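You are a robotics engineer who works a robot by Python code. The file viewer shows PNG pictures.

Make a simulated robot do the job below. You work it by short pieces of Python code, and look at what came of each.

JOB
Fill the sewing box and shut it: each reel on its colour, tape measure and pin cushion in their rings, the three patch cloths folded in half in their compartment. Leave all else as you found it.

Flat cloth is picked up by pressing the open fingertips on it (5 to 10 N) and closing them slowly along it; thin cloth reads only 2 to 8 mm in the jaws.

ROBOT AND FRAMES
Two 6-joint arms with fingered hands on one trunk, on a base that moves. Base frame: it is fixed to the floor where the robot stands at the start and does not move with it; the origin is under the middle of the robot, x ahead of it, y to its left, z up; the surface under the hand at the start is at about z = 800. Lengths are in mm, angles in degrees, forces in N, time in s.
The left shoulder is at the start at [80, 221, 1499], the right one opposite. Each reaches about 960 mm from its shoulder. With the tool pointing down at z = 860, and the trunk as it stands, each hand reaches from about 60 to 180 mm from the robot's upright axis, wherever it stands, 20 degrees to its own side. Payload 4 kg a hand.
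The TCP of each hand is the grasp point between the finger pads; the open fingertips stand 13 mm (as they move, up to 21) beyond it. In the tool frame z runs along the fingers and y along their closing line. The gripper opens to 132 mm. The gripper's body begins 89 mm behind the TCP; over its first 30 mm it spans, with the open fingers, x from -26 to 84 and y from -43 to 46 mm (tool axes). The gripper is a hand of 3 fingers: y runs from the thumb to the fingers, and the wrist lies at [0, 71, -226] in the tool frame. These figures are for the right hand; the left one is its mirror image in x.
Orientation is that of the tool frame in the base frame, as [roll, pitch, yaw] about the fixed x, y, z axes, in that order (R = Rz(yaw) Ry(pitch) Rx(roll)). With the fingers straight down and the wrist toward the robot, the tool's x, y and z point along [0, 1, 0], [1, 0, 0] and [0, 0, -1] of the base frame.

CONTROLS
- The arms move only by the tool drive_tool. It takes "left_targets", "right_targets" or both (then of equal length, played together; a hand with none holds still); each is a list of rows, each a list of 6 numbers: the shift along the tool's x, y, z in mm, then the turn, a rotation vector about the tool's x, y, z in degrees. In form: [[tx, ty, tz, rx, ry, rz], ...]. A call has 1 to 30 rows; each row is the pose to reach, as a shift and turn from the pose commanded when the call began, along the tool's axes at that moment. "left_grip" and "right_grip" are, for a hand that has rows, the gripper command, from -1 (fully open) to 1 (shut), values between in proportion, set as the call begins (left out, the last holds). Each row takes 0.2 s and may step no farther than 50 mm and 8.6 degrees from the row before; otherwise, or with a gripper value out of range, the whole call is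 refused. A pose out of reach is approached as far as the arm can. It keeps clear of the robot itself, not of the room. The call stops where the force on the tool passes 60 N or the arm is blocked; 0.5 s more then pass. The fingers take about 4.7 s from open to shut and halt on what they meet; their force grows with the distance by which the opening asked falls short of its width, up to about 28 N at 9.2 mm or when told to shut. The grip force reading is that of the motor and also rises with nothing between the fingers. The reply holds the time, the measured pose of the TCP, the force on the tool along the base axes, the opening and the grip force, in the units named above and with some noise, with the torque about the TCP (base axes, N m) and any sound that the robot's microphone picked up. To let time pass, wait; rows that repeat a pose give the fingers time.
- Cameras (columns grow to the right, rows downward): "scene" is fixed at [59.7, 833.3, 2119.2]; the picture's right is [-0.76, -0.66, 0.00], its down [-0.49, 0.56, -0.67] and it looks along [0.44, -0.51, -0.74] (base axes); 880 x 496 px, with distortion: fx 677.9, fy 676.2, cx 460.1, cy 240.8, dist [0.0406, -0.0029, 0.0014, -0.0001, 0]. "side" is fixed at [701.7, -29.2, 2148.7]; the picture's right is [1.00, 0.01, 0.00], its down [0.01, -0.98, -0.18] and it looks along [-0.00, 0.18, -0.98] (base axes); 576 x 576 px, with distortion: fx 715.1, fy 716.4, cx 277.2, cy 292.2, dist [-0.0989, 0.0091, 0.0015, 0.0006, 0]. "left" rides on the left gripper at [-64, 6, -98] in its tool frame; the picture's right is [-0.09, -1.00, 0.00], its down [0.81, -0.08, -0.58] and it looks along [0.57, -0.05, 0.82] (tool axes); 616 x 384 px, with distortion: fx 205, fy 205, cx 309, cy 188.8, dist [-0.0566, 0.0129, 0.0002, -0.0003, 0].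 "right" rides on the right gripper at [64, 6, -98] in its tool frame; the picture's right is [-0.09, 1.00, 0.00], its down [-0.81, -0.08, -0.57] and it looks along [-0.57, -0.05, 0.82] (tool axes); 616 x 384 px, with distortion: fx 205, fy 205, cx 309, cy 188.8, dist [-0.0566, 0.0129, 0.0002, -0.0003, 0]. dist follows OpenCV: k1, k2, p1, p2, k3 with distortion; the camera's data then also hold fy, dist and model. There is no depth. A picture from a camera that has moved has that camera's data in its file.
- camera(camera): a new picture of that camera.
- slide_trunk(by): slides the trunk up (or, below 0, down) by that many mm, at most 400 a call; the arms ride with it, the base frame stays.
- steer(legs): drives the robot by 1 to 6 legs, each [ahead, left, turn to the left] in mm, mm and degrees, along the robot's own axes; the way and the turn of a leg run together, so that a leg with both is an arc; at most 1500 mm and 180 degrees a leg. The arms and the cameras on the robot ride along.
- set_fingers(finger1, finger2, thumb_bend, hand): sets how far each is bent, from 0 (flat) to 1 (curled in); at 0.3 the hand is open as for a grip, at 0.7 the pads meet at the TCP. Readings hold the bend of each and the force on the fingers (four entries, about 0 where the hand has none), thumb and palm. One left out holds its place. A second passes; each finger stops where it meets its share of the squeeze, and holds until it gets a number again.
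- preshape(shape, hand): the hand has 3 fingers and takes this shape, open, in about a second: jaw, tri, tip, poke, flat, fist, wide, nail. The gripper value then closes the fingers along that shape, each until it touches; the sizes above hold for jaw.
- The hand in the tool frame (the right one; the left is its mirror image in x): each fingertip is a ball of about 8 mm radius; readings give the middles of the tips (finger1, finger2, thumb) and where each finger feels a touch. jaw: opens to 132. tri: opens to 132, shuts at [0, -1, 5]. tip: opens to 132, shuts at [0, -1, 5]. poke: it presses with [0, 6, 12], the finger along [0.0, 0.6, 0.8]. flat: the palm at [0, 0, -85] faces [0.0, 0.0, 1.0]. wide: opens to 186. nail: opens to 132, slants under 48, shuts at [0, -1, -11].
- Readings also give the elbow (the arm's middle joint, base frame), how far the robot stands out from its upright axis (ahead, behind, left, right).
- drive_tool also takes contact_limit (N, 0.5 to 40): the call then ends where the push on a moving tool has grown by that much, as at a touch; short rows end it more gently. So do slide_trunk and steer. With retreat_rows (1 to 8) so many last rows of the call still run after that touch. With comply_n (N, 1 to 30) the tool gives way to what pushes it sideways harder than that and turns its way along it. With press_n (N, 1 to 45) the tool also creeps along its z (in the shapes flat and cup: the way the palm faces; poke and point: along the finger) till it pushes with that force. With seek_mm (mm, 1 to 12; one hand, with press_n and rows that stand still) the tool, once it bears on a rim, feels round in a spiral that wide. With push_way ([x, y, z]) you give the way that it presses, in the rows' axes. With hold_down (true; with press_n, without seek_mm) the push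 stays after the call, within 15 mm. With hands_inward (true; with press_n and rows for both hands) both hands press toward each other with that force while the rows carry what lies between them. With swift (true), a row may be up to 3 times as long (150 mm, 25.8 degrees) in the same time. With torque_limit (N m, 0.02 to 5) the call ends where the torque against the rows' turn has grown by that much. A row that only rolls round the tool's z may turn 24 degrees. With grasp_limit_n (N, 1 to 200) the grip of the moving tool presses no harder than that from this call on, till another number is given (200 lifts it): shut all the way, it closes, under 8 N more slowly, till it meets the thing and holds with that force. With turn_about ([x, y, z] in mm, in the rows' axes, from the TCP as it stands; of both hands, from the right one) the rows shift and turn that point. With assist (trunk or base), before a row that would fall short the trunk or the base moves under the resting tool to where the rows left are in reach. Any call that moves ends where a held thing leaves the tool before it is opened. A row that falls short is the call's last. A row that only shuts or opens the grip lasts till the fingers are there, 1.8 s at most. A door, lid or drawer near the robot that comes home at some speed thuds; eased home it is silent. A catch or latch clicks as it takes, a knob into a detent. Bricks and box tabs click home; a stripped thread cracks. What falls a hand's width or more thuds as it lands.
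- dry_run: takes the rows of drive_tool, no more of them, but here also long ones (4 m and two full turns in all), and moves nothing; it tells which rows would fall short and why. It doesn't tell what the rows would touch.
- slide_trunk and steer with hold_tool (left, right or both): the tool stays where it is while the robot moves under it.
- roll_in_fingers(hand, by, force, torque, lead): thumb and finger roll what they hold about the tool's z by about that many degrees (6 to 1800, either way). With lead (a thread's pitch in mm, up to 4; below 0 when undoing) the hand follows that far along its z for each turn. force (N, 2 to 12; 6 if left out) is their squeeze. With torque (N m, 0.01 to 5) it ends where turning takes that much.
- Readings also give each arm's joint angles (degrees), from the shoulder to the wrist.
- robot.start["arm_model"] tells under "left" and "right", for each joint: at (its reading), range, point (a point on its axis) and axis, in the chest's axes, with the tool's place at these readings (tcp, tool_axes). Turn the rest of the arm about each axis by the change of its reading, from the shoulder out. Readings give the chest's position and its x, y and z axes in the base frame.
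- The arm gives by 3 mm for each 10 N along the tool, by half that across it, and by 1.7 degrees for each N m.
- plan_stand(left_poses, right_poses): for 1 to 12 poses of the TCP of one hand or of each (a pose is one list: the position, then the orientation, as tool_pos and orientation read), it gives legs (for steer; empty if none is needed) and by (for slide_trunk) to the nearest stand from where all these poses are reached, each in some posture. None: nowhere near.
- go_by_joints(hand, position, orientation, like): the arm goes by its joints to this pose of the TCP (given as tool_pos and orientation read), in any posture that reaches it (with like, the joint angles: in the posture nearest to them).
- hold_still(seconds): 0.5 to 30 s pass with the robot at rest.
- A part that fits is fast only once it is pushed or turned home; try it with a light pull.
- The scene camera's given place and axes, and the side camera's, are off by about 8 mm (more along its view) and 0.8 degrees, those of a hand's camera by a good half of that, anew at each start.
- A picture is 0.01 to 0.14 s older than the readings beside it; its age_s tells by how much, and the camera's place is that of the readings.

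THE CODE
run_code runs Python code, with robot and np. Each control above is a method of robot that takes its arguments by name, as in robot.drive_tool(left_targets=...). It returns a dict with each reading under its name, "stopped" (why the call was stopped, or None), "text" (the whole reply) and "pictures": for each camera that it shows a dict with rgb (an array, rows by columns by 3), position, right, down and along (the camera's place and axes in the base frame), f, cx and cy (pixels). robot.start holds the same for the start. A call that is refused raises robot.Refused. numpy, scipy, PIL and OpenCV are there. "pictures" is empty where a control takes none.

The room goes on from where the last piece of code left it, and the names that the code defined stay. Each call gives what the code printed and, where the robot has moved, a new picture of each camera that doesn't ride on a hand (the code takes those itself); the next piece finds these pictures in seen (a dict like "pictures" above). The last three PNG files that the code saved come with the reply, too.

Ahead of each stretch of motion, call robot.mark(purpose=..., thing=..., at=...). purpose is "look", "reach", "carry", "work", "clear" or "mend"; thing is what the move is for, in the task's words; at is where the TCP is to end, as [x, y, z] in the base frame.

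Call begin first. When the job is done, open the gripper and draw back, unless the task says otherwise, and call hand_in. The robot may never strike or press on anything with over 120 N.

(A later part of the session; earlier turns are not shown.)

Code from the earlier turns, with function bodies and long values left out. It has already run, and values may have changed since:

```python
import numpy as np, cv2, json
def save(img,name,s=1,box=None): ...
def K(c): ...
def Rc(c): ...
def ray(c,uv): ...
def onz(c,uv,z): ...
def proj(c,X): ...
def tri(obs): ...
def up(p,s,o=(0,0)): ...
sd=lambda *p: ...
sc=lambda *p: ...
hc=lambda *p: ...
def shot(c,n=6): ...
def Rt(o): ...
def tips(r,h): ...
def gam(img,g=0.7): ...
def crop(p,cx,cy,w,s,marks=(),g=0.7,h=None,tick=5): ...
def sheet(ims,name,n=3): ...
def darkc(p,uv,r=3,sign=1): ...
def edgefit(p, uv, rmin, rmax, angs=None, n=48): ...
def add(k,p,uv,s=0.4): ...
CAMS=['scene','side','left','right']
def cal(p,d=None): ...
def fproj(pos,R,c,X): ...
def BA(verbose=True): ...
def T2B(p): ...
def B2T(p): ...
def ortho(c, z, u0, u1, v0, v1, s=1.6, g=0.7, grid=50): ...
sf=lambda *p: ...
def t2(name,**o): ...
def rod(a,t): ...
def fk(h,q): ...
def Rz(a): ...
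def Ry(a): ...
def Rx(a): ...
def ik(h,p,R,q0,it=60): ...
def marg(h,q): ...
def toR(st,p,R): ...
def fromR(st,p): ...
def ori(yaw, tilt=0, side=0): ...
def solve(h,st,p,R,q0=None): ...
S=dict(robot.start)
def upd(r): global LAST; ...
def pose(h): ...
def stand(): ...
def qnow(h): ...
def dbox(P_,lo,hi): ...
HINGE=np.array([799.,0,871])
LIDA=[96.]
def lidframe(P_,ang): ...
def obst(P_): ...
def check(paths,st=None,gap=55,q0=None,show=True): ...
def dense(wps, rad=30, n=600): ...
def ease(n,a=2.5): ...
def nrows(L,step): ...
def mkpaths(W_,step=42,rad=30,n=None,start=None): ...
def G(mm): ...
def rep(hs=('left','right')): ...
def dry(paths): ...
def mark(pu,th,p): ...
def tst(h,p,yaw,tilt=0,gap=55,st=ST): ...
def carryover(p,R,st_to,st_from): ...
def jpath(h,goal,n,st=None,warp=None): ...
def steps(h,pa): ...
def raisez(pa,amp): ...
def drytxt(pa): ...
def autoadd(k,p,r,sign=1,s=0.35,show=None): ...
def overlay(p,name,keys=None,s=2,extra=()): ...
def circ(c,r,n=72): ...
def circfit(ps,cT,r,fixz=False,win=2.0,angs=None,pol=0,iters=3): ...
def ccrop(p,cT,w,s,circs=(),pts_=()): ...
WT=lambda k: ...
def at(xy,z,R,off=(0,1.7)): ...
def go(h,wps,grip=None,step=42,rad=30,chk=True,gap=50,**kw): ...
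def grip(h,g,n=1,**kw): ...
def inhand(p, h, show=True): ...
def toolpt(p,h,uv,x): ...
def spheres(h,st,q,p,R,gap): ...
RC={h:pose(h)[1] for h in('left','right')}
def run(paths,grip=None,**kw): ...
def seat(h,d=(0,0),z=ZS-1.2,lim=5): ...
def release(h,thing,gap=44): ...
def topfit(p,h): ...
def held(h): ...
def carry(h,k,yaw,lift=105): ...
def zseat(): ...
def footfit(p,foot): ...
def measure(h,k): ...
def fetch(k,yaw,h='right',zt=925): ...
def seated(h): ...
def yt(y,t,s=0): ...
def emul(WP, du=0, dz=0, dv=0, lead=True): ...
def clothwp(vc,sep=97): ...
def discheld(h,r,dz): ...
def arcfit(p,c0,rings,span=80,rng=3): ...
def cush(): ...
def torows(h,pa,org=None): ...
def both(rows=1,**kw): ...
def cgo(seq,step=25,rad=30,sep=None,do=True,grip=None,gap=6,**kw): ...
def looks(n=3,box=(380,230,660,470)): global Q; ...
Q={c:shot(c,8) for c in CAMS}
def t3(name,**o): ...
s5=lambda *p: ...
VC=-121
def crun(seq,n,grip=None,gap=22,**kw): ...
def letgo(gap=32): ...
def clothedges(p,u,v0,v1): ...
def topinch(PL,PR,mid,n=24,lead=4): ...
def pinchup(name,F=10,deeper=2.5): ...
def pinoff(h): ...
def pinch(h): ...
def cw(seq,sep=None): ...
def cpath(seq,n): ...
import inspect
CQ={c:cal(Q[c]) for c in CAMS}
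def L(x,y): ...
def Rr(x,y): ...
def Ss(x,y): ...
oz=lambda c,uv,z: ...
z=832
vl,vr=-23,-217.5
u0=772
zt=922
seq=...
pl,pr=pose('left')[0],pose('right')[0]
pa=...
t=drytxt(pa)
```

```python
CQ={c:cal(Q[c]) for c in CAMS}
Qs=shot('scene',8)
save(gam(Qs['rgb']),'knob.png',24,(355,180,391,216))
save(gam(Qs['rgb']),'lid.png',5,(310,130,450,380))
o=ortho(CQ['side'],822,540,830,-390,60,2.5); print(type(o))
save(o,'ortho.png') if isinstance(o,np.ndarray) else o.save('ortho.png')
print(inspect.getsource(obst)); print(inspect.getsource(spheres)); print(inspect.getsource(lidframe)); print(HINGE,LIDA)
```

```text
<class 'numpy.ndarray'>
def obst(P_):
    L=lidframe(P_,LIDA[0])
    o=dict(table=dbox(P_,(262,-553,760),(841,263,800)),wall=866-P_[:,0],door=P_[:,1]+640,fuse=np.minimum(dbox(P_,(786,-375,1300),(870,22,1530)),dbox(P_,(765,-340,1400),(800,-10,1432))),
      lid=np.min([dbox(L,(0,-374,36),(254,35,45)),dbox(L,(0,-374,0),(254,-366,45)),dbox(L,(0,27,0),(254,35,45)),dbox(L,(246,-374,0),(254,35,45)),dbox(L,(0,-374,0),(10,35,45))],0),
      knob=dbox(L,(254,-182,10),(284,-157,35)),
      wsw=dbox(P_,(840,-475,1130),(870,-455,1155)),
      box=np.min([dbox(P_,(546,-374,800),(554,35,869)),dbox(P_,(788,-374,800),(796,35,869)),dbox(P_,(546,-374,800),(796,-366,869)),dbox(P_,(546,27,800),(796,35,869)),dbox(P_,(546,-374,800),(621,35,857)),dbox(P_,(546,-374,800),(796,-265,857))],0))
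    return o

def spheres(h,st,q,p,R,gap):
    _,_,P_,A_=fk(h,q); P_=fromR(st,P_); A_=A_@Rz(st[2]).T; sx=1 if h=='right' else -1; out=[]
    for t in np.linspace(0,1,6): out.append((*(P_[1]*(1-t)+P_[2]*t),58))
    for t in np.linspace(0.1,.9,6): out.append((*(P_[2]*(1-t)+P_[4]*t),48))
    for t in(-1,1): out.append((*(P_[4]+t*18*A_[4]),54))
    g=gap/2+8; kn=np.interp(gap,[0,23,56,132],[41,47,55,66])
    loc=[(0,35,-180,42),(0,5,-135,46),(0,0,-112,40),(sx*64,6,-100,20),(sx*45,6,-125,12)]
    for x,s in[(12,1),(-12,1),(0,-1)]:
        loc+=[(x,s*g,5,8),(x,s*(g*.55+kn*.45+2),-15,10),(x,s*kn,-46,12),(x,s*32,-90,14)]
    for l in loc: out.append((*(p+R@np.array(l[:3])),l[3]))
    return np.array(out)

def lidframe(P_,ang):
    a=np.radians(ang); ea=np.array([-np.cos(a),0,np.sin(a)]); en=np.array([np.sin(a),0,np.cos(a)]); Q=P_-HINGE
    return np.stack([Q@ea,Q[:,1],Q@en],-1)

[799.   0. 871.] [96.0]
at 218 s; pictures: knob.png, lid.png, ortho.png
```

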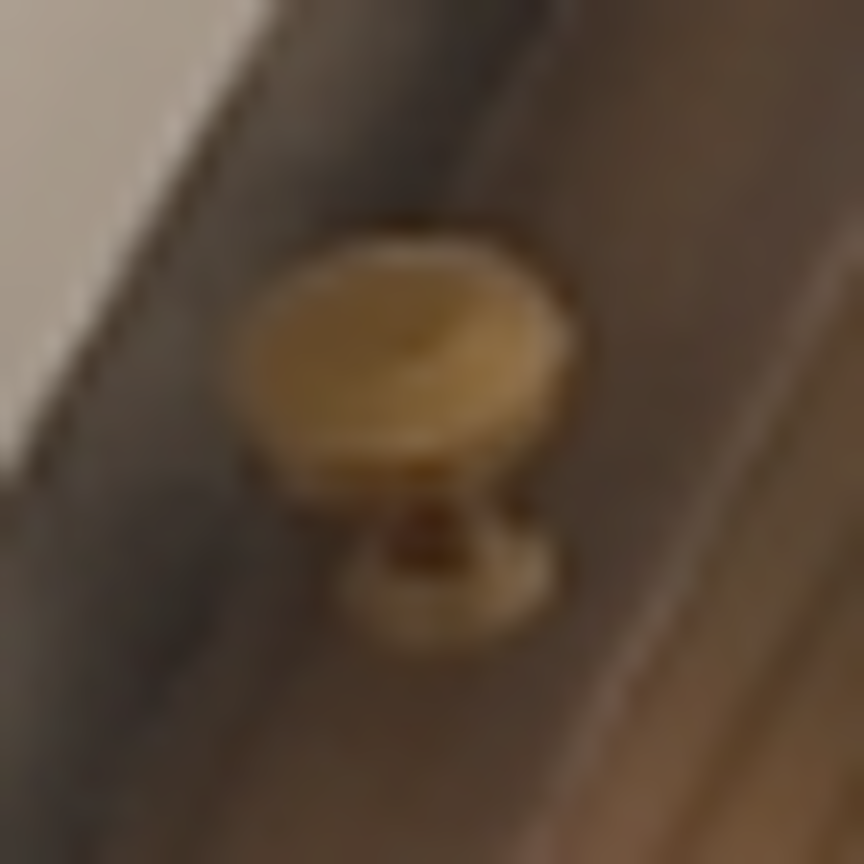

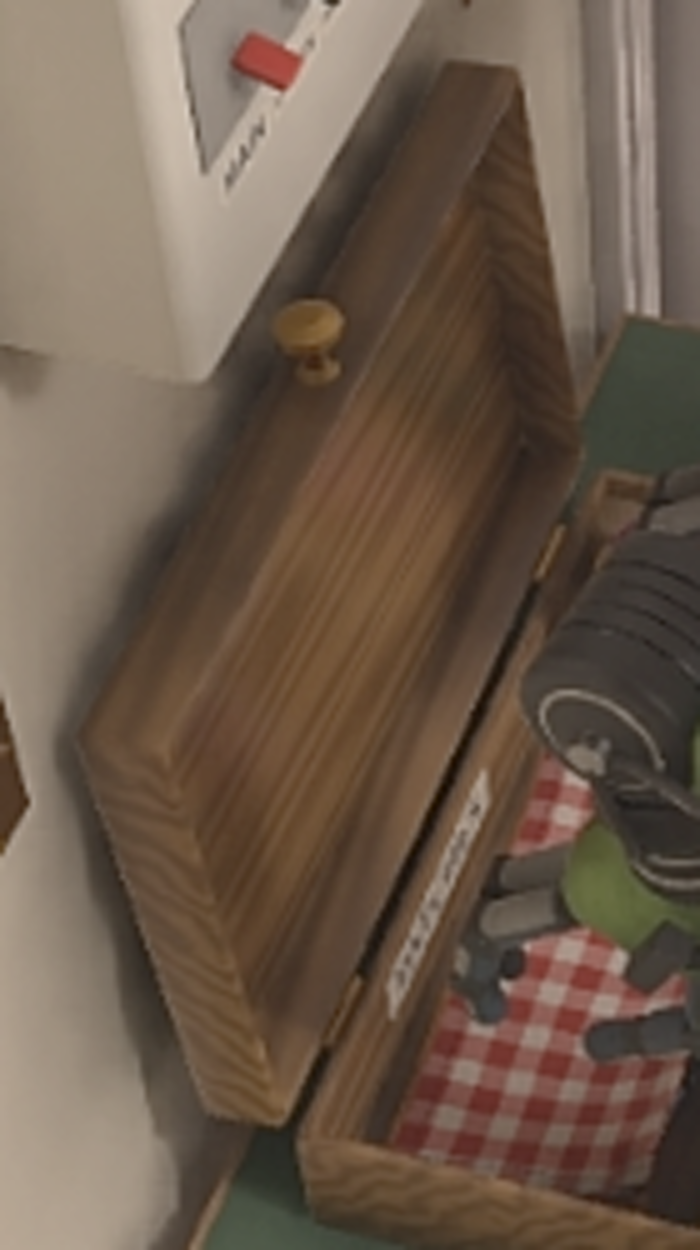

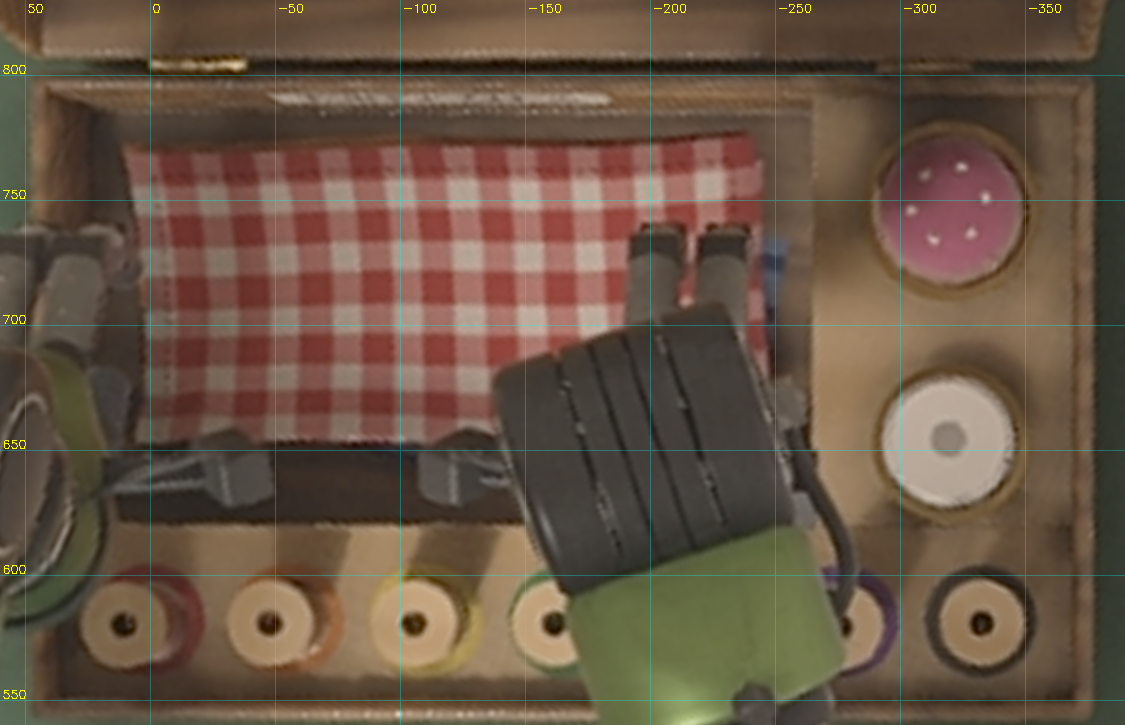

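```python
def _B2T(x): return B2T(x) if callable(B2T) else B2T@x
def _T2B(x): return T2B(np.array(x,float)) if callable(T2B) else T2B@np.array(x,float)
def ray(c,uv):
    a=_B2T(onz(c,uv,c['position'][2]-100)); o=_B2T(np.array(c['position'],float)); return o,(a-o)/np.linalg.norm(a-o)
def onv(c,uv,v):
    o,d=ray(c,uv); return o+d*(v-o[1])/d[1]
cs=cal(Qs)
K=lambda x,y:(355+x/24-.5,180+y/24-.5); Ld=lambda x,y:(310+x/5-.5,130+y/5-.5)
for v in(-169.5,-167,-172):
    print(v,'top',onv(cs,K(402,342),v).round(1),'base',onv(cs,K(447,592),v).round(1))
top=onv(cs,K(402,342),-169.5); o,d=ray(cs,K(402,342)); dist=np.linalg.norm(top-o)
print('dia',np.linalg.norm(ray(cs,K(235,360))[1]-ray(cs,K(572,330))[1])*dist,'base dia',np.linalg.norm(ray(cs,K(338,595))[1]-ray(cs,K(558,580))[1])*dist)
for n,p,v in[('L top in',(165,765),35),('L top out',(78,742),35),('L bot in',(280,1127),35),('L bot out',(208,1117),35),('R top in',(516,67),-374),('R top out',(447,61),-374),('R bot in',(583,455),-374),('box L back',(300,1140),35),('hingeL a',(358,978),-36),('hingeL b',(330,1045),0)]:
    print(n,onv(cs,Ld(*p),v).round(1))
save(gam(Q['left']['rgb']),'l.png',8,(215,40,305,170)); save(gam(Q['right']['rgb']),'r.png',8,(320,100,410,230)); save(gam(Q['side']['rgb']),'s.png',5,(265,150,425,430))
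```

```text
Traceback (most recent call last):
  File "code79", line 4, in ray
    a=_B2T(onz(c,uv,c['position'][2]-100)); o=_B2T(np.array(c['position'],float)); return o,(a-o)/np.linalg.norm(a-o)
           ~~~^^^^^^^^^^^^^^^^^^^^^^^^^^^
  File "code3", line 12, in onz
    d=ray(c,uv); o=np.array(c['position']); return o+d*(z-o[2])/d[2]
  File "code79", line 4, in ray
    a=_B2T(onz(c,uv,c['position'][2]-100)); o=_B2T(np.array(c['position'],float)); return o,(a-o)/np.linalg.norm(a-o)
           ~~~^^^^^^^^^^^^^^^^^^^^^^^^^^^
  File "code3", line 12, in onz
    d=ray(c,uv); o=np.array(c['position']); return o+d*(z-o[2])/d[2]
RecursionError: maximum recursion depth exceeded
at 218 s; pictures: none, as the robot has not moved
```

```python
import linecache
def K(c): return np.array([[c['f'],0,c['cx']],[0,c['fy'],c['cy']],[0,0,1.]])
def ray(c,uv):
    p=cv2.undistortPointsIter(np.array([[uv]],float),K(c),np.array(c['dist'],float),None,None,(3,100,1e-9))[0,0]
    d=Rc(c).T@np.array([p[0],p[1],1.]); return d/np.linalg.norm(d)
def rayT(c,uv): return _B2T(np.array(c['position'],float)),_B2T(ray(c,uv))
def onv(c,uv,v):
    o,d=rayT(c,uv); return o+d*(v-o[1])/d[1]
# make sure that no other short name used by the helpers was overwritten
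import re
allsrc={i:''.join(linecache.getlines(f'code{i}')) for i in range(1,90)}
for nm in['L','Rr','Ss','oz','Ld','cs','top','o','z','K','ray']:
    print(nm,[i for i,s in allsrc.items() if re.search(r'(^|\n|; ?)(def %s\(|%s ?=)'%(nm,nm),s)])
kp=lambda x,y:(355+x/24-.5,180+y/24-.5)
for v in(-169.5,-167,-172):
    print(v,'top',onv(cs,kp(402,342),v).round(1),'base',onv(cs,kp(447,592),v).round(1))
top=onv(cs,kp(402,342),-169.5); o,d=rayT(cs,kp(402,342)); dist=np.linalg.norm(top-o)
print('dia',np.linalg.norm(ray(cs,kp(235,360))-ray(cs,kp(572,330)))*dist,'base dia',np.linalg.norm(ray(cs,kp(338,595))-ray(cs,kp(558,580)))*dist)
for n,p,v in[('L top in',(165,765),35),('L top out',(78,742),35),('L bot in',(280,1127),35),('L bot out',(208,1117),35),('R top in',(516,67),-374),('R top out',(447,61),-374),('R bot in',(583,455),-374),('box L back',(300,1140),35),('hingeL a',(358,978),-36),('hingeL b',(330,1045),0)]:
    print(n,onv(cs,Ld(*p),v).round(1))
save(gam(Q['left']['rgb']),'l.png',8,(215,40,305,170)); save(gam(Q['right']['rgb']),'r.png',8,(320,100,410,230)); save(gam(Q['side']['rgb']),'s.png',5,(265,150,425,430))
```

```text
L [74]
Rr [74]
Ss [74]
oz [75]
Ld [79]
cs [18, 19, 79]
top [79, 81]
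o [3, 23, 35, 78, 79]
z [27, 75]
K [3, 79, 81]
ray [3, 79, 81]
-169.5 top [ 840.1 -169.5 1149.8] base [ 839.  -169.5 1120.3]
-167 top [ 838.9 -167.  1152.4] base [ 837.8 -167.  1123.1]
-172 top [ 841.4 -172.  1147.1] base [ 840.3 -172.  1117.6]
dia 28.129962378689722 base dia 18.358410686936832
L top in [ 820.8   35.  1116.8]
L top out [ 855.3   35.  1118.4]
L bot in [800.9  35.  878.1]
L bot out [834.3  35.  871.2]
R top in [ 823.5 -374.  1121.9]
R top out [ 856.4 -374.  1117.6]
R bot in [ 801.1 -374.   876.5]
box L back [792.6  35.  871.6]
hingeL a [791.6 -36.  892.7]
hingeL b [790.5   0.  893.6]
at 218 s; pictures: l.png, r.png, s.png
```

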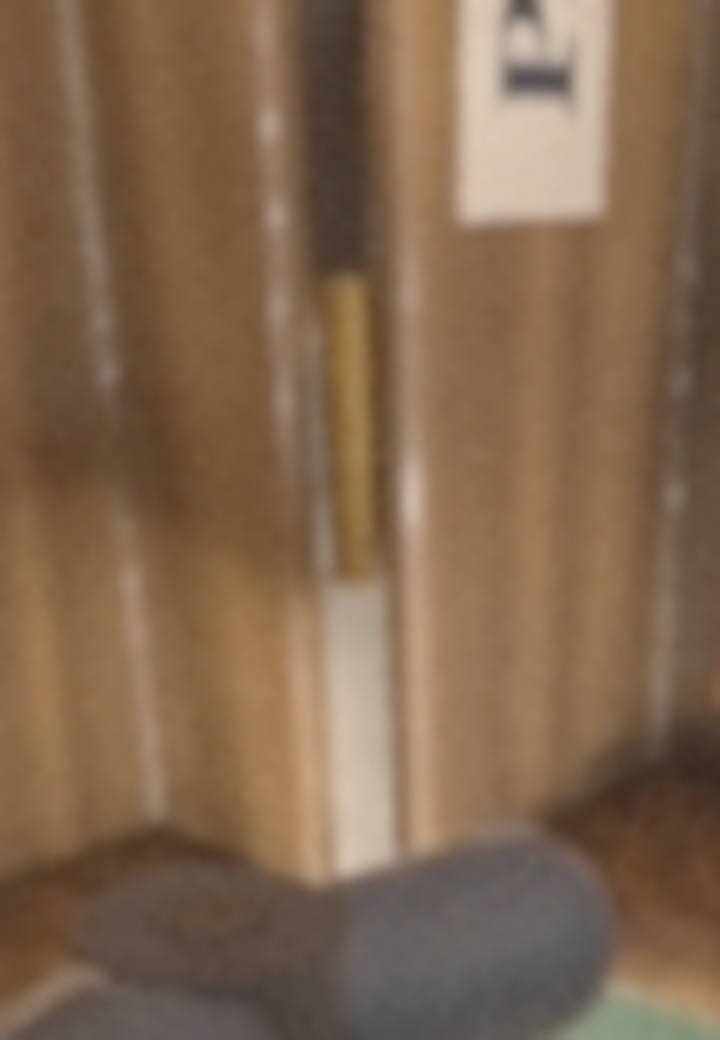

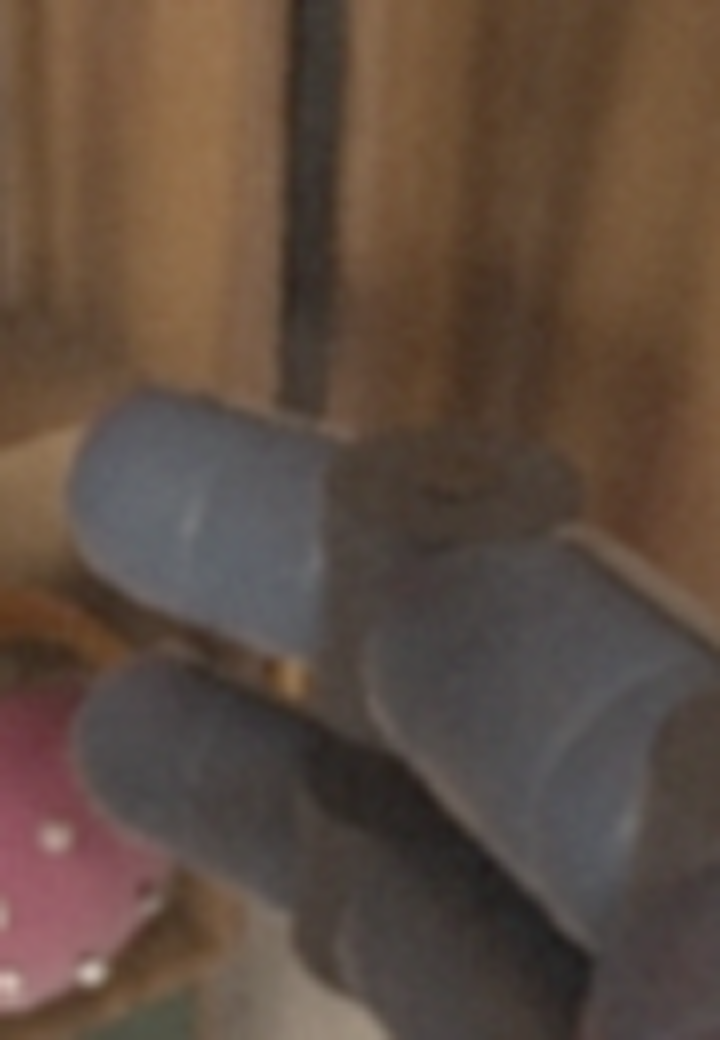

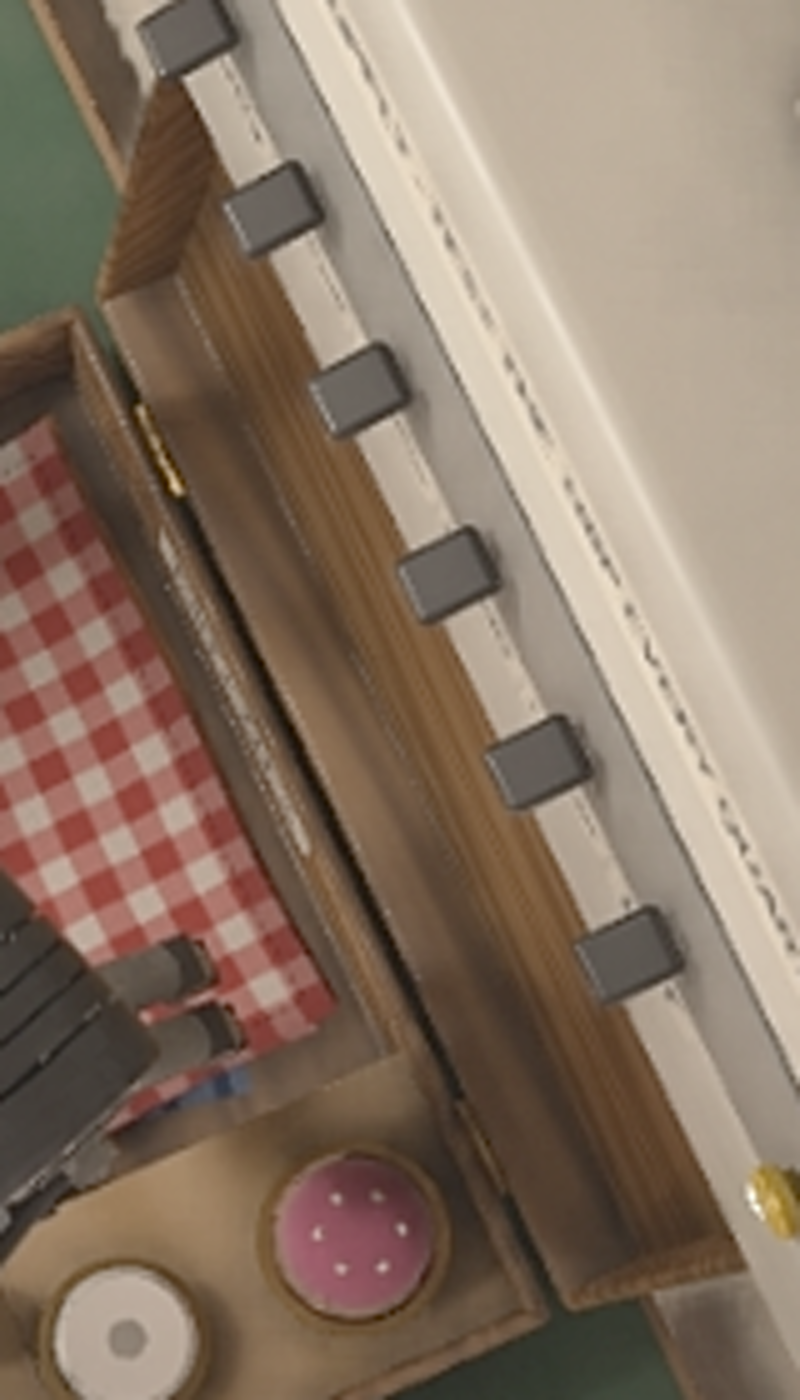

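```python
CQ['scene']=cs
a_=t3('hinge -v',left=up((345,272),8,(215,40)),side=up((181,496),5,(265,150)),scene=Ld(358,978))
b_=t3('hinge +v',left=up((356,580),8,(215,40)),side=up((142,404),5,(265,150)),scene=Ld(330,1045))
t3('lid L bot',side=up((103,298),5,(265,150)),scene=Ld(280,1127))
t3('lid R bot',side=up((572,1308),5,(265,150)),scene=Ld(583,455))
print(oz('side',up((462,1102),5,(265,150)),871),oz('side',up((507,1190),5,(265,150)),871))
print({k:v for k,v in S.items() if k not in('pictures','text')})
```

```text
hinge -v [798. -50. 872.] [array([0.2, 0.6]), array([0.3, 0. ]), array([ 0.1, -0.1])]
hinge +v [799. -13. 872.] [array([0.1, 1.1]), array([-0.1,  0.8]), array([-0.4, -0.1])]
lid L bot [803.  31. 872.] [array([ 0., -0.]), array([0., 0.])]
lid R bot [ 801. -374.  876.] [array([ 0., -0.]), array([0., 0.])]
[ 797.25015353 -292.40083816  871.        ] [ 798.55404698 -327.29688557  871.        ]
{'stopped': None, 'time_s': 218.3, 'left_tool_pos': [633.7, 276.7, 947.4], 'left_orientation': [151.3, -0.2, 114.2], 'left_wrist_force': [-2.3, 2.1, 0.6], 'left_wrist_torque': [-0.19, -0.12, -0.03], 'left_finger_gap': 32.2, 'left_finger_force': 0.0, 'left_shape': 'jaw', 'left_bend': [0.6, 0.6, 0.6], 'left_finger forces': [0.0, 0.0, 0.0, 0.0, 0.0, 0.1], 'left_fingertips': [[-12.3, 23.9, 5.1], [11.9, 24.2, 5.0], [0.7, -26.0, 4.2]], 'left_joint angles': [-11.6, 7.9, 0.0, 88.9, 2.1, -107.8, 11.6], 'left_elbow': [254.0, 178.0, 1178.0], 'right_tool_pos': [723.8, 76.0, 947.1], 'right_orientation': [151.3, 0.1, 114.5], 'right_wrist_force': [0.1, -0.7, -0.9], 'right_wrist_torque': [0.13, -0.04, 0.02], 'right_finger_gap': 31.6, 'right_finger_force': 0.0, 'right_shape': 'jaw', 'right_bend': [0.6, 0.6, 0.61], 'right_finger forces': [0.0, 0.1, 0.0, 0.0, 0.1, 0.0], 'right_fingertips': [[12.2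, 23.9, 4.8], [-11.8, 24.3, 5.5], [0.5, -24.2, 4.1]], 'right_joint angles': [-17.8, 9.6, 0.0, 86.7, 3.5, -106.9, 18.7], 'right_elbow': [425.0, -176.0, 1181.0], 'trunk travel left (down, up)': [-797.0, 43.0], 'robot x, y, heading': [189.0, -73.5, 25.0], 'stands out': [590.0, 290.0, 310.0, 310.0], 'chest position': [189.8, -74.6, 1544.0], 'chest axes': [[0.9088, 0.4172, -0.0023], [-0.4172, 0.9088, -0.0001], [0.002, 0.001, 1.0]], 'arm_model': {'left': {'at': [0.07, 36.54, 0.0, 60.15, 0.05, -107.87, 0.01], 'range': [[-107.0, 107.0], [-66.0, 124.0], [0.0, 0.0], [2.0, 147.0], [-164.0, 164.0], [-115.0, 115.0], [-172.0, 172.0]], 'point': [[73.7, 220.4, 104.1], [74.1, 220.4, 0.5], [141.5, 220.5, -89.6], [329.0, 220.8, -277.2], [442.2, 221.0, -301.7], [673.1, 221.3, -273.7], [659.7, 221.2, -342.4]], 'axis': [[-0.0039, -0.0003, 1.0], [0.0013, -1.0, -0.0003], [0.0, 0.0, 0.0], [0.0013, -1.0, -0.0003], [-0.9927, -0.0012, -0.1204], [0.0012, -1.0, 0.0007], [0.1901, 0.0009, 0.9818]], 'slides': [False, False, False, False, False, False, False], 'tcp': [720.8, 221.2, -505.3], 'tool_axes': [[-0.0013, 1.0, -0.0006], [0.8743, 0.0015, 0.4854], [0.4854, 0.0001, -0.8743]]}, 'right': {'at': [-7.43, 58.09, 0.0, 17.93, 5.24, -115.54, 7.89], 'range': [[-107.0, 107.0], [-66.0, 124.0], [0.0, 0.0], [2.0, 147.0], [-164.0, 164.0], [-115.0, 115.0], [-172.0, 172.0]], 'point': [[73.7, -221.3, 104.0], [74.1, -221.2, 0.4], [169.1, -208.9, -58.7], [410.3, -177.4, -164.3], [506.8, -164.9, -227.2], [730.8, -135.6, -282.5], [686.1, -135.7, -336.4]], 'axis': [[0.0039, 0.0003, -1.0], [0.1293, -0.9916, 0.0002], [0.0, 0.0, 0.0], [0.1293, -0.9916, 0.0002], [0.9631, 0.1256, -0.2379], [0.1073, -0.9903, -0.0885], [-0.6378, -0.0002, -0.7702]], 'slides': [False, False, False, False, False, False, False], 'tcp': [661.5, -135.5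, -508.6], 'tool_axes': [[-0.0016, 1.0, 0.001], [1.0, 0.0016, 0.0064], [0.0064, 0.001, -1.0]]}}, "left joints allow a turn about the tool's z of": [180.0, -150.0], "right joints allow a turn about the tool's z of": [140.0, -190.0], 'left_mean force': [-1.92, 0.43, 9.02], 'left_touch': [[-10.1, 28.2, 5.4], [8.5, 29.3, 5.2], [0.1, -28.2, 4.1]], 'right_mean force': [0.72, 2.28, 14.39], 'right_touch': [[9.6, 15.5, 5.2], [-8.1, 14.9, 5.3], [-1.6, -14.5, 3.3]], 'stopped in row 7 (right hand)': "the force on the tool changed by as much as was asked; the commanded pose now lies on the row's line, as far along as the tool got"}
at 218 s; pictures: none, as the robot has not moved
```

```python
HINGE[:]=(798.5,0,872); LIDA[0]=95.; KV=-170.5; KR,KN=276.,18.5
def knob(th,r=None,n=None):
    a=np.radians(th); return HINGE+[0,KV,0]+(r or KR)*np.array([-np.cos(a),0,np.sin(a)])+(n or KN)*np.array([np.sin(a),0,np.cos(a)])
def obst(P_):
    L=lidframe(P_,LIDA[0])
    return dict(table=dbox(P_,(262,-553,760),(841,263,800)),wall=866-P_[:,0],door=P_[:,1]+640,fuse=np.minimum(dbox(P_,(786,-375,1300),(870,22,1530)),dbox(P_,(765,-340,1400),(800,-10,1432))),
      lid=np.min([dbox(L,(2,-375,29),(253,35,37)),dbox(L,(2,-375,0),(253,-366,37)),dbox(L,(2,27,0),(253,35,37)),dbox(L,(244,-375,0),(253,35,37)),dbox(L,(2,-375,0),(10,35,37))],0),
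      knob=dbox(L,(253,KV-14,KN-14),(283,KV+14,KN+14)),wsw=dbox(P_,(840,-475,1130),(870,-455,1155)),
      box=np.min([dbox(P_,(546,-374,800),(554,35,869)),dbox(P_,(788,-374,800),(796,35,869)),dbox(P_,(546,-374,800),(796,-366,869)),dbox(P_,(546,27,800),(796,35,869)),dbox(P_,(546,-374,800),(621,35,857)),dbox(P_,(546,-374,800),(796,-265,857))],0))
print(knob(95),knob(0))
def arc(yaw,t0,t1,ths,side=0):
    out=[]
    for th in ths:
        R=ori(yaw,t1+(t0-t1)*th/95.); out.append((knob(th)-R[:,2]*4,R))
    return out
ths=np.linspace(95,0,20); st=stand()
for h in('right','left'):
  for yaw in(90,-90):
    for t0,t1 in[(38,78),(38,65),(45,70)]:
        pa=arc(yaw,t0,t1,ths)
        # walk the IK from the present posture
        q=qnow(h); p0,R0=pose(h); t,pp,RR=dense([(p0,R0),pa[0]],n=25)
        for p,R in zip(pp,RR.as_matrix()): q,ok=solve(h,st,p,R,q)
        mm=np.full(6,999.); cl={}; bad=[]; qs=[]
        for th,(p,R) in zip(ths,pa):
            q,ok=solve(h,st,p,R,q); qs.append(q); mm=np.minimum(mm,marg(h,q)); LIDA[0]=th
            if not ok: bad.append(round(th))
            s=spheres(h,st,q,p,R,26)
            for k,d in obst(s[:,:3]).items():
                d=d-s[:,3]
                if k!='knob' and (k not in cl or d.min()<cl[k][0]): cl[k]=(round(float(d.min())),round(th),int(d.argmin()))
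        LIDA[0]=95.
        print(h,yaw,t0,t1,'bad',bad,'marg',mm.round(),'q0',qs[0].round(),'q1',qs[-1].round(),'maxdq',np.abs(np.diff(qs,axis=0)).max().round(),{k:v for k,v in cl.items() if v[0]<70})
```

```text
[ 840.98458691 -170.5        1145.33735543] [ 522.5 -170.5  890.5]
right 90 38 78 bad [] marg [ 33.  53.  36.  94.   9. 111.] q0 [-29.  29.  83. -53. -98. -61.] q1 [ -74.   -3.   57.  -67. -104.   33.] maxdq 11.0 {'table': (30, 0, 17), 'wall': (7, 95, 23), 'fuse': (9, 95, 15), 'lid': (6, 95, 19), 'box': (19, 0, 19)}
right 90 38 65 bad [] marg [ 36.  53.  35.  99.  10. 111.] q0 [-29.  29.  83. -53. -98. -61.] q1 [ -71.   -8.   73.  -62. -102.   16.] maxdq 8.0 {'table': (56, 0, 17), 'wall': (7, 95, 23), 'fuse': (9, 95, 15), 'lid': (6, 95, 19), 'box': (21, 0, 19)}
right 90 45 70 bad [] marg [ 35.  53.  36.  96.  10. 116.] q0 [-30.  25.  86. -56. -93. -56.] q1 [ -72.   -6.   67.  -64. -103.   22.] maxdq 8.0 {'table': (46, 0, 17), 'wall': (8, 95, 23), 'fuse': (25, 95, 15), 'lid': (5, 95, 19), 'box': (20, 0, 19)}
right -90 38 78 bad [] marg [ 48.  36.  24.  19.  41. -79.] q0 [-14.  21.  96.  32. -74.  93.] q1 [ -59.  -21.   73. -145.  -34.  251.] maxdq 66.0 {'wall': (7, 95, 19), 'fuse': (9, 95, 15), 'lid': (6, 95, 23), 'box': (19, 0, 23)}
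right -90 38 65 bad [] marg [ 54.  36.  23.  30.  41. -73.] q0 [-14.  21.  96.  32. -74.  93.] q1 [ -53.  -25.   86. -134.  -15.  245.] maxdq 51.0 {'wall': (7, 95, 19), 'fuse': (9, 95, 15), 'lid': (6, 95, 23), 'box': (21, 0, 23)}
right -90 45 70 bad [] marg [ 51.  36.  24.  24.  48. -77.] q0 [-15.  17.  98.  31. -67.  89.] q1 [ -56.  -24.   81. -140.  -22.  249.] maxdq 52.0 {'wall': (8, 95, 19), 'fuse': (14, 90, 17), 'lid': (5, 95, 23), 'box': (20, 0, 23)}
left 90 38 78 bad [] marg [ 40.  42.  28.  31.  45. -69.] q0 [-21.  24.  91.  28. -70.  97.] q1 [ -67.  -15.   68. -133.  -36.  241.] maxdq 27.0 {'wall': (7, 95, 23), 'fuse': (9, 95, 15), 'lid': (6, 95, 19), 'box': (19, 0, 19)}
left 90 38 65 bad [] marg [ 45.  42.  27.  53.  45. -53.] q0 [-21.  24.  91.  28. -70.  97.] q1 [ -62.  -19.   82. -111.  -19.  225.] maxdq 23.0 {'wall': (7, 95, 23), 'fuse': (9, 95, 15), 'lid': (6, 95, 19), 'box': (21, 0, 19)}
left 90 45 70 bad [] marg [ 43.  42.  28.  42.  52. -62.] q0 [-22.  20.  94.  27. -63.  93.] q1 [ -64.  -18.   77. -122.  -25.  234.] maxdq 23.0 {'wall': (8, 95, 23), 'fuse': (14, 90, 17), 'lid': (5, 95, 19), 'box': (20, 0, 19)}
left -90 38 78 bad [] marg [ 30.  61.  44.  94.   7. 116.] q0 [-34.  34.  75. -54. -99. -56.] q1 [ -77.    6.   47.  -66. -105.   35.] maxdq 13.0 {'table': (30, 0, 17), 'wall': (7, 95, 19), 'fuse': (9, 95, 15), 'lid': (6, 95, 23), 'box': (19, 0, 23)}
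left -90 38 65 bad [] marg [ 33.  61.  43.  99.   6. 116.] q0 [-34.  34.  75. -54. -99. -56.] q1 [ -74.    0.   64.  -61. -104.   17.] maxdq 8.0 {'table': (56, 0, 17), 'wall': (7, 95, 19), 'fuse': (9, 95, 15), 'lid': (6, 95, 23), 'box': (21, 0, 23)}
left -90 45 70 bad [] marg [ 32.  61.  44.  95.   7. 121.] q0 [-35.  30.  78. -57. -95. -51.] q1 [ -75.    2.   59.  -63. -104.   23.] maxdq 9.0 {'table': (46, 0, 17), 'wall': (8, 95, 19), 'fuse': (25, 95, 15), 'lid': (5, 95, 23), 'box': (20, 0, 23)}
at 218 s; pictures: none, as the robot has not moved
```

```python
T0,T1=43,72
Rg=ori(90,T0); PRE=knob(95)-Rg[:,2]*62
W={'right':[((712,-205,1085),ori(50,44)),((752,-172,1186),ori(86,45)),(PRE,Rg)],'left':[((660,70,975),ori(0,34)),((610,165,985),ori(0,38))]}
pa=mkpaths(W,step=36,rad=50,start={h:(pose(h)[0],RC[h]) for h in W}); qe=check(pa,gap=60); print(drytxt(pa))
print([p.round().tolist() for p,R in pa['right']])
sw=arc(90,T0,T1,np.linspace(95,0,12))
full={'right':pa['right'][1::2]+[pa['right'][-1]]+sw}; full['left']=pa['left'][1::2]+[pa['left'][-1]]*(1+len(sw))
print(len(full['right'])); print(drytxt(full)); check(full,gap=26)
```

```text
right rows 17 noIK [] margin [ 73.  75.  42. 106.   1. 108.] maxdq 7 q [ -32.   23.   97.  -57. -101.  -64.] {'wall': (47, 16, 23), 'fuse': (29, 16, 16), 'lid': (53, 16, 19), 'knob': (40, 16, 27)}
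left rows 17 noIK [] margin [ 92.  57.  35. 162.   7. 156.] maxdq 2 q [  15.   -9.  112.   -1. -105.  -16.] {'box': (56, 1, 27)}
 arm-arm 54 0
every row is in reach
left fingertips at the last pose, as now bent (base frame): [[512.0, 400.0, 996.0], [502.0, 422.0, 995.0], [471.0, 394.0, 965.0]]
right fingertips at the last pose, as now bent (base frame): [[782.0, 193.0, 1180.0], [798.0, 201.0, 1196.0], [809.0, 152.0, 1189.0]]
[[691.0, -229.0, 953.0], [693.0, -227.0, 965.0], [696.0, -224.0, 982.0], [699.0, -221.0, 999.0], [701.0, -217.0, 1016.0], [704.0, -214.0, 1033.0], [706.0, -211.0, 1050.0], [709.0, -208.0, 1067.0], [713.0, -204.0, 1084.0], [719.0, -200.0, 1101.0], [726.0, -194.0, 1119.0], [733.0, -188.0, 1137.0], [740.0, -182.0, 1155.0], [748.0, -176.0, 1173.0], [767.0, -172.0, 1185.0], [788.0, -171.0, 1189.0], [799.0, -170.0, 1191.0]]
21
every row is in reach
left fingertips at the last pose, as now bent (base frame): [[512.0, 400.0, 996.0], [502.0, 422.0, 995.0], [471.0, 394.0, 965.0]]
right fingertips at the last pose, as now bent (base frame): [[533.0, 82.0, 879.0], [540.0, 85.0, 901.0], [556.0, 39.0, 890.0]]
right rows 21 noIK [] margin [ 34.  53.  36.  95.   1. 108.] maxdq 14 q [ -73.   -6.   65.  -65. -103.   25.] {'table': (42, 20, 17), 'wall': (8, 9, 23), 'fuse': (20, 9, 15), 'lid': (5, 9, 19), 'knob': (-1, 9, 19), 'box': (20, 20, 19)}
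left rows 21 noIK [] margin [ 92.  57.  35. 162.   7. 156.] maxdq 4 q [  15.   -9.  112.   -1. -105.  -16.] {}
 arm-arm 60 0
at 218 s; pictures: scene, side
```

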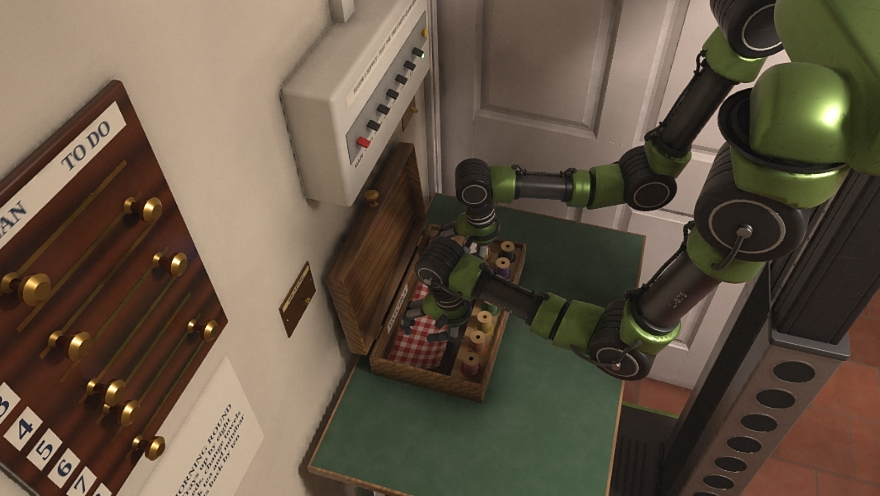

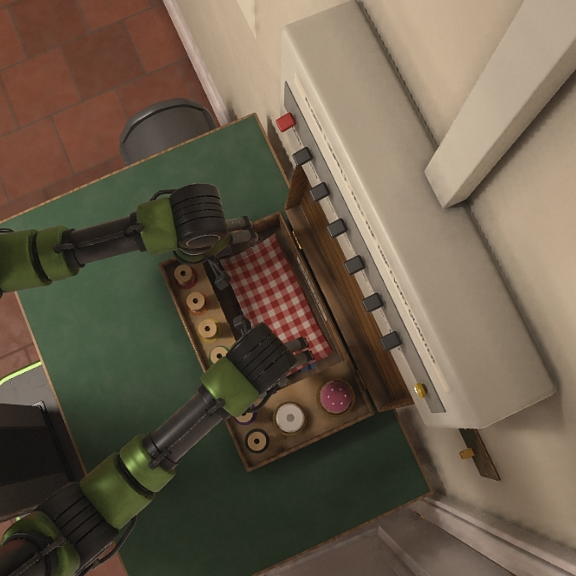

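```python
print('fuse corner',onv(cs,Ld(205,380),22).round(),onv(cs,Ld(0,345),22).round())
best=None
for t_mid,y_mid in[(44,50),(50,50),(54,50),(50,58),(54,58)]:
    W={'right':[((722,-205,1085),ori(y_mid,t_mid)),((760,-174,1180),ori(86,47)),(PRE,Rg)],'left':[((660,70,975),ori(0,34)),((610,165,985),ori(0,38))]}
    pa=mkpaths(W,step=36,rad=50,start={h:(pose(h)[0],RC[h]) for h in W}); print(t_mid,y_mid); check({'right':pa['right']},gap=60)
```

```text
fuse corner [ 785.   22. 1317.] [ 858.   22. 1312.]
44 50
right rows 17 noIK [] margin [ 73.  75.  43. 106.   2. 108.] maxdq 6 q [ -32.   23.   97.  -57. -101.  -64.] {'wall': (47, 16, 23), 'fuse': (29, 16, 16), 'lid': (53, 16, 19), 'knob': (40, 16, 27)}
 arm-arm 38 6
50 50
right rows 17 noIK [] margin [ 73.  73.  42. 106.   5. 108.] maxdq 7 q [ -32.   23.   97.  -57. -101.  -64.] {'wall': (47, 16, 23), 'fuse': (29, 16, 16), 'lid': (53, 16, 19), 'knob': (40, 16, 27)}
 arm-arm 37 6
54 50
right rows 18 noIK [] margin [ 73.  71.  42. 106.   6. 108.] maxdq 7 q [ -32.   23.   97.  -57. -101.  -64.] {'wall': (47, 17, 23), 'fuse': (29, 17, 16), 'lid': (53, 17, 19), 'knob': (40, 17, 27)}
 arm-arm 37 6
50 58
right rows 17 noIK [] margin [ 73.  73.  43. 106.   5. 108.] maxdq 8 q [ -32.   23.   97.  -57. -101.  -64.] {'wall': (47, 16, 23), 'fuse': (29, 16, 16), 'lid': (53, 16, 19), 'knob': (40, 16, 27)}
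 arm-arm 31 7
54 58
right rows 18 noIK [] margin [ 73.  71.  42. 106.   6. 108.] maxdq 8 q [ -32.   23.   97.  -57. -101.  -64.] {'wall': (47, 17, 23), 'fuse': (29, 17, 16), 'lid': (53, 17, 19), 'knob': (40, 17, 27)}
 arm-arm 31 7
at 218 s; pictures: none, as the robot has not moved
```

```python
W={'right':[((722,-205,1085),ori(50,51)),((760,-174,1180),ori(86,47)),(PRE,Rg)],'left':[((660,70,975),ori(0,34)),((610,165,985),ori(0,38))]}
pa=mkpaths(W,step=36,rad=50,start={h:(pose(h)[0],RC[h]) for h in W}); check(pa,gap=90); t=drytxt(pa); print(t.split('\n')[0])
if 'would fall short' not in t:
    mark('reach','lid knob of the sewing box',knob(95))
    run(pa,{'right':G(56),'left':-1})
    looks(4,(320,130,600,400))
```

```text
right rows 17 noIK [] margin [ 73.  73.  42. 106.   5. 108.] maxdq 7 q [ -32.   23.   97.  -57. -101.  -64.] {'wall': (47, 16, 23), 'fuse': (29, 16, 16), 'lid': (53, 16, 19), 'knob': (49, 16, 27)}
left rows 17 noIK [] margin [ 92.  57.  35. 162.   7. 156.] maxdq 2 q [  15.   -9.  112.   -1. -105.  -16.] {'box': (49, 2, 27)}
 arm-arm 54 0
every row is in reach
  miss right [-0.6  0.5  0.5] [ 0.07  0.1  -0.13]
  miss left [0.1 0.3 0.3] [-0.2  0.2 -0.1]
t 222.3 stopped: None {}
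  right [ 798.1 -170.  1191.2] yaw 89.9 z [ 0.681 -0.001 -0.733] F [-0.8 -1.2 -3.9] gap 55.5 gf 0.1 [0.0, 0.0, 0.0, 0.0, 0.0, 0.0] q [ -32.   24.   97.  -57. -102.  -64.]
  left [610.1 165.3 985.3] yaw 0.1 z [ 0.613 -0.004 -0.79 ] F [-1.4  3.8  0.7] gap 131.4 gf 0.1 [0.0, 0.0, 0.0, 0.0, 0.0, 0.0] q [  16.   -9.  112.   -0. -105.  -17.]
at 222 s; pictures: scene, side, hands.png, scene.png
```

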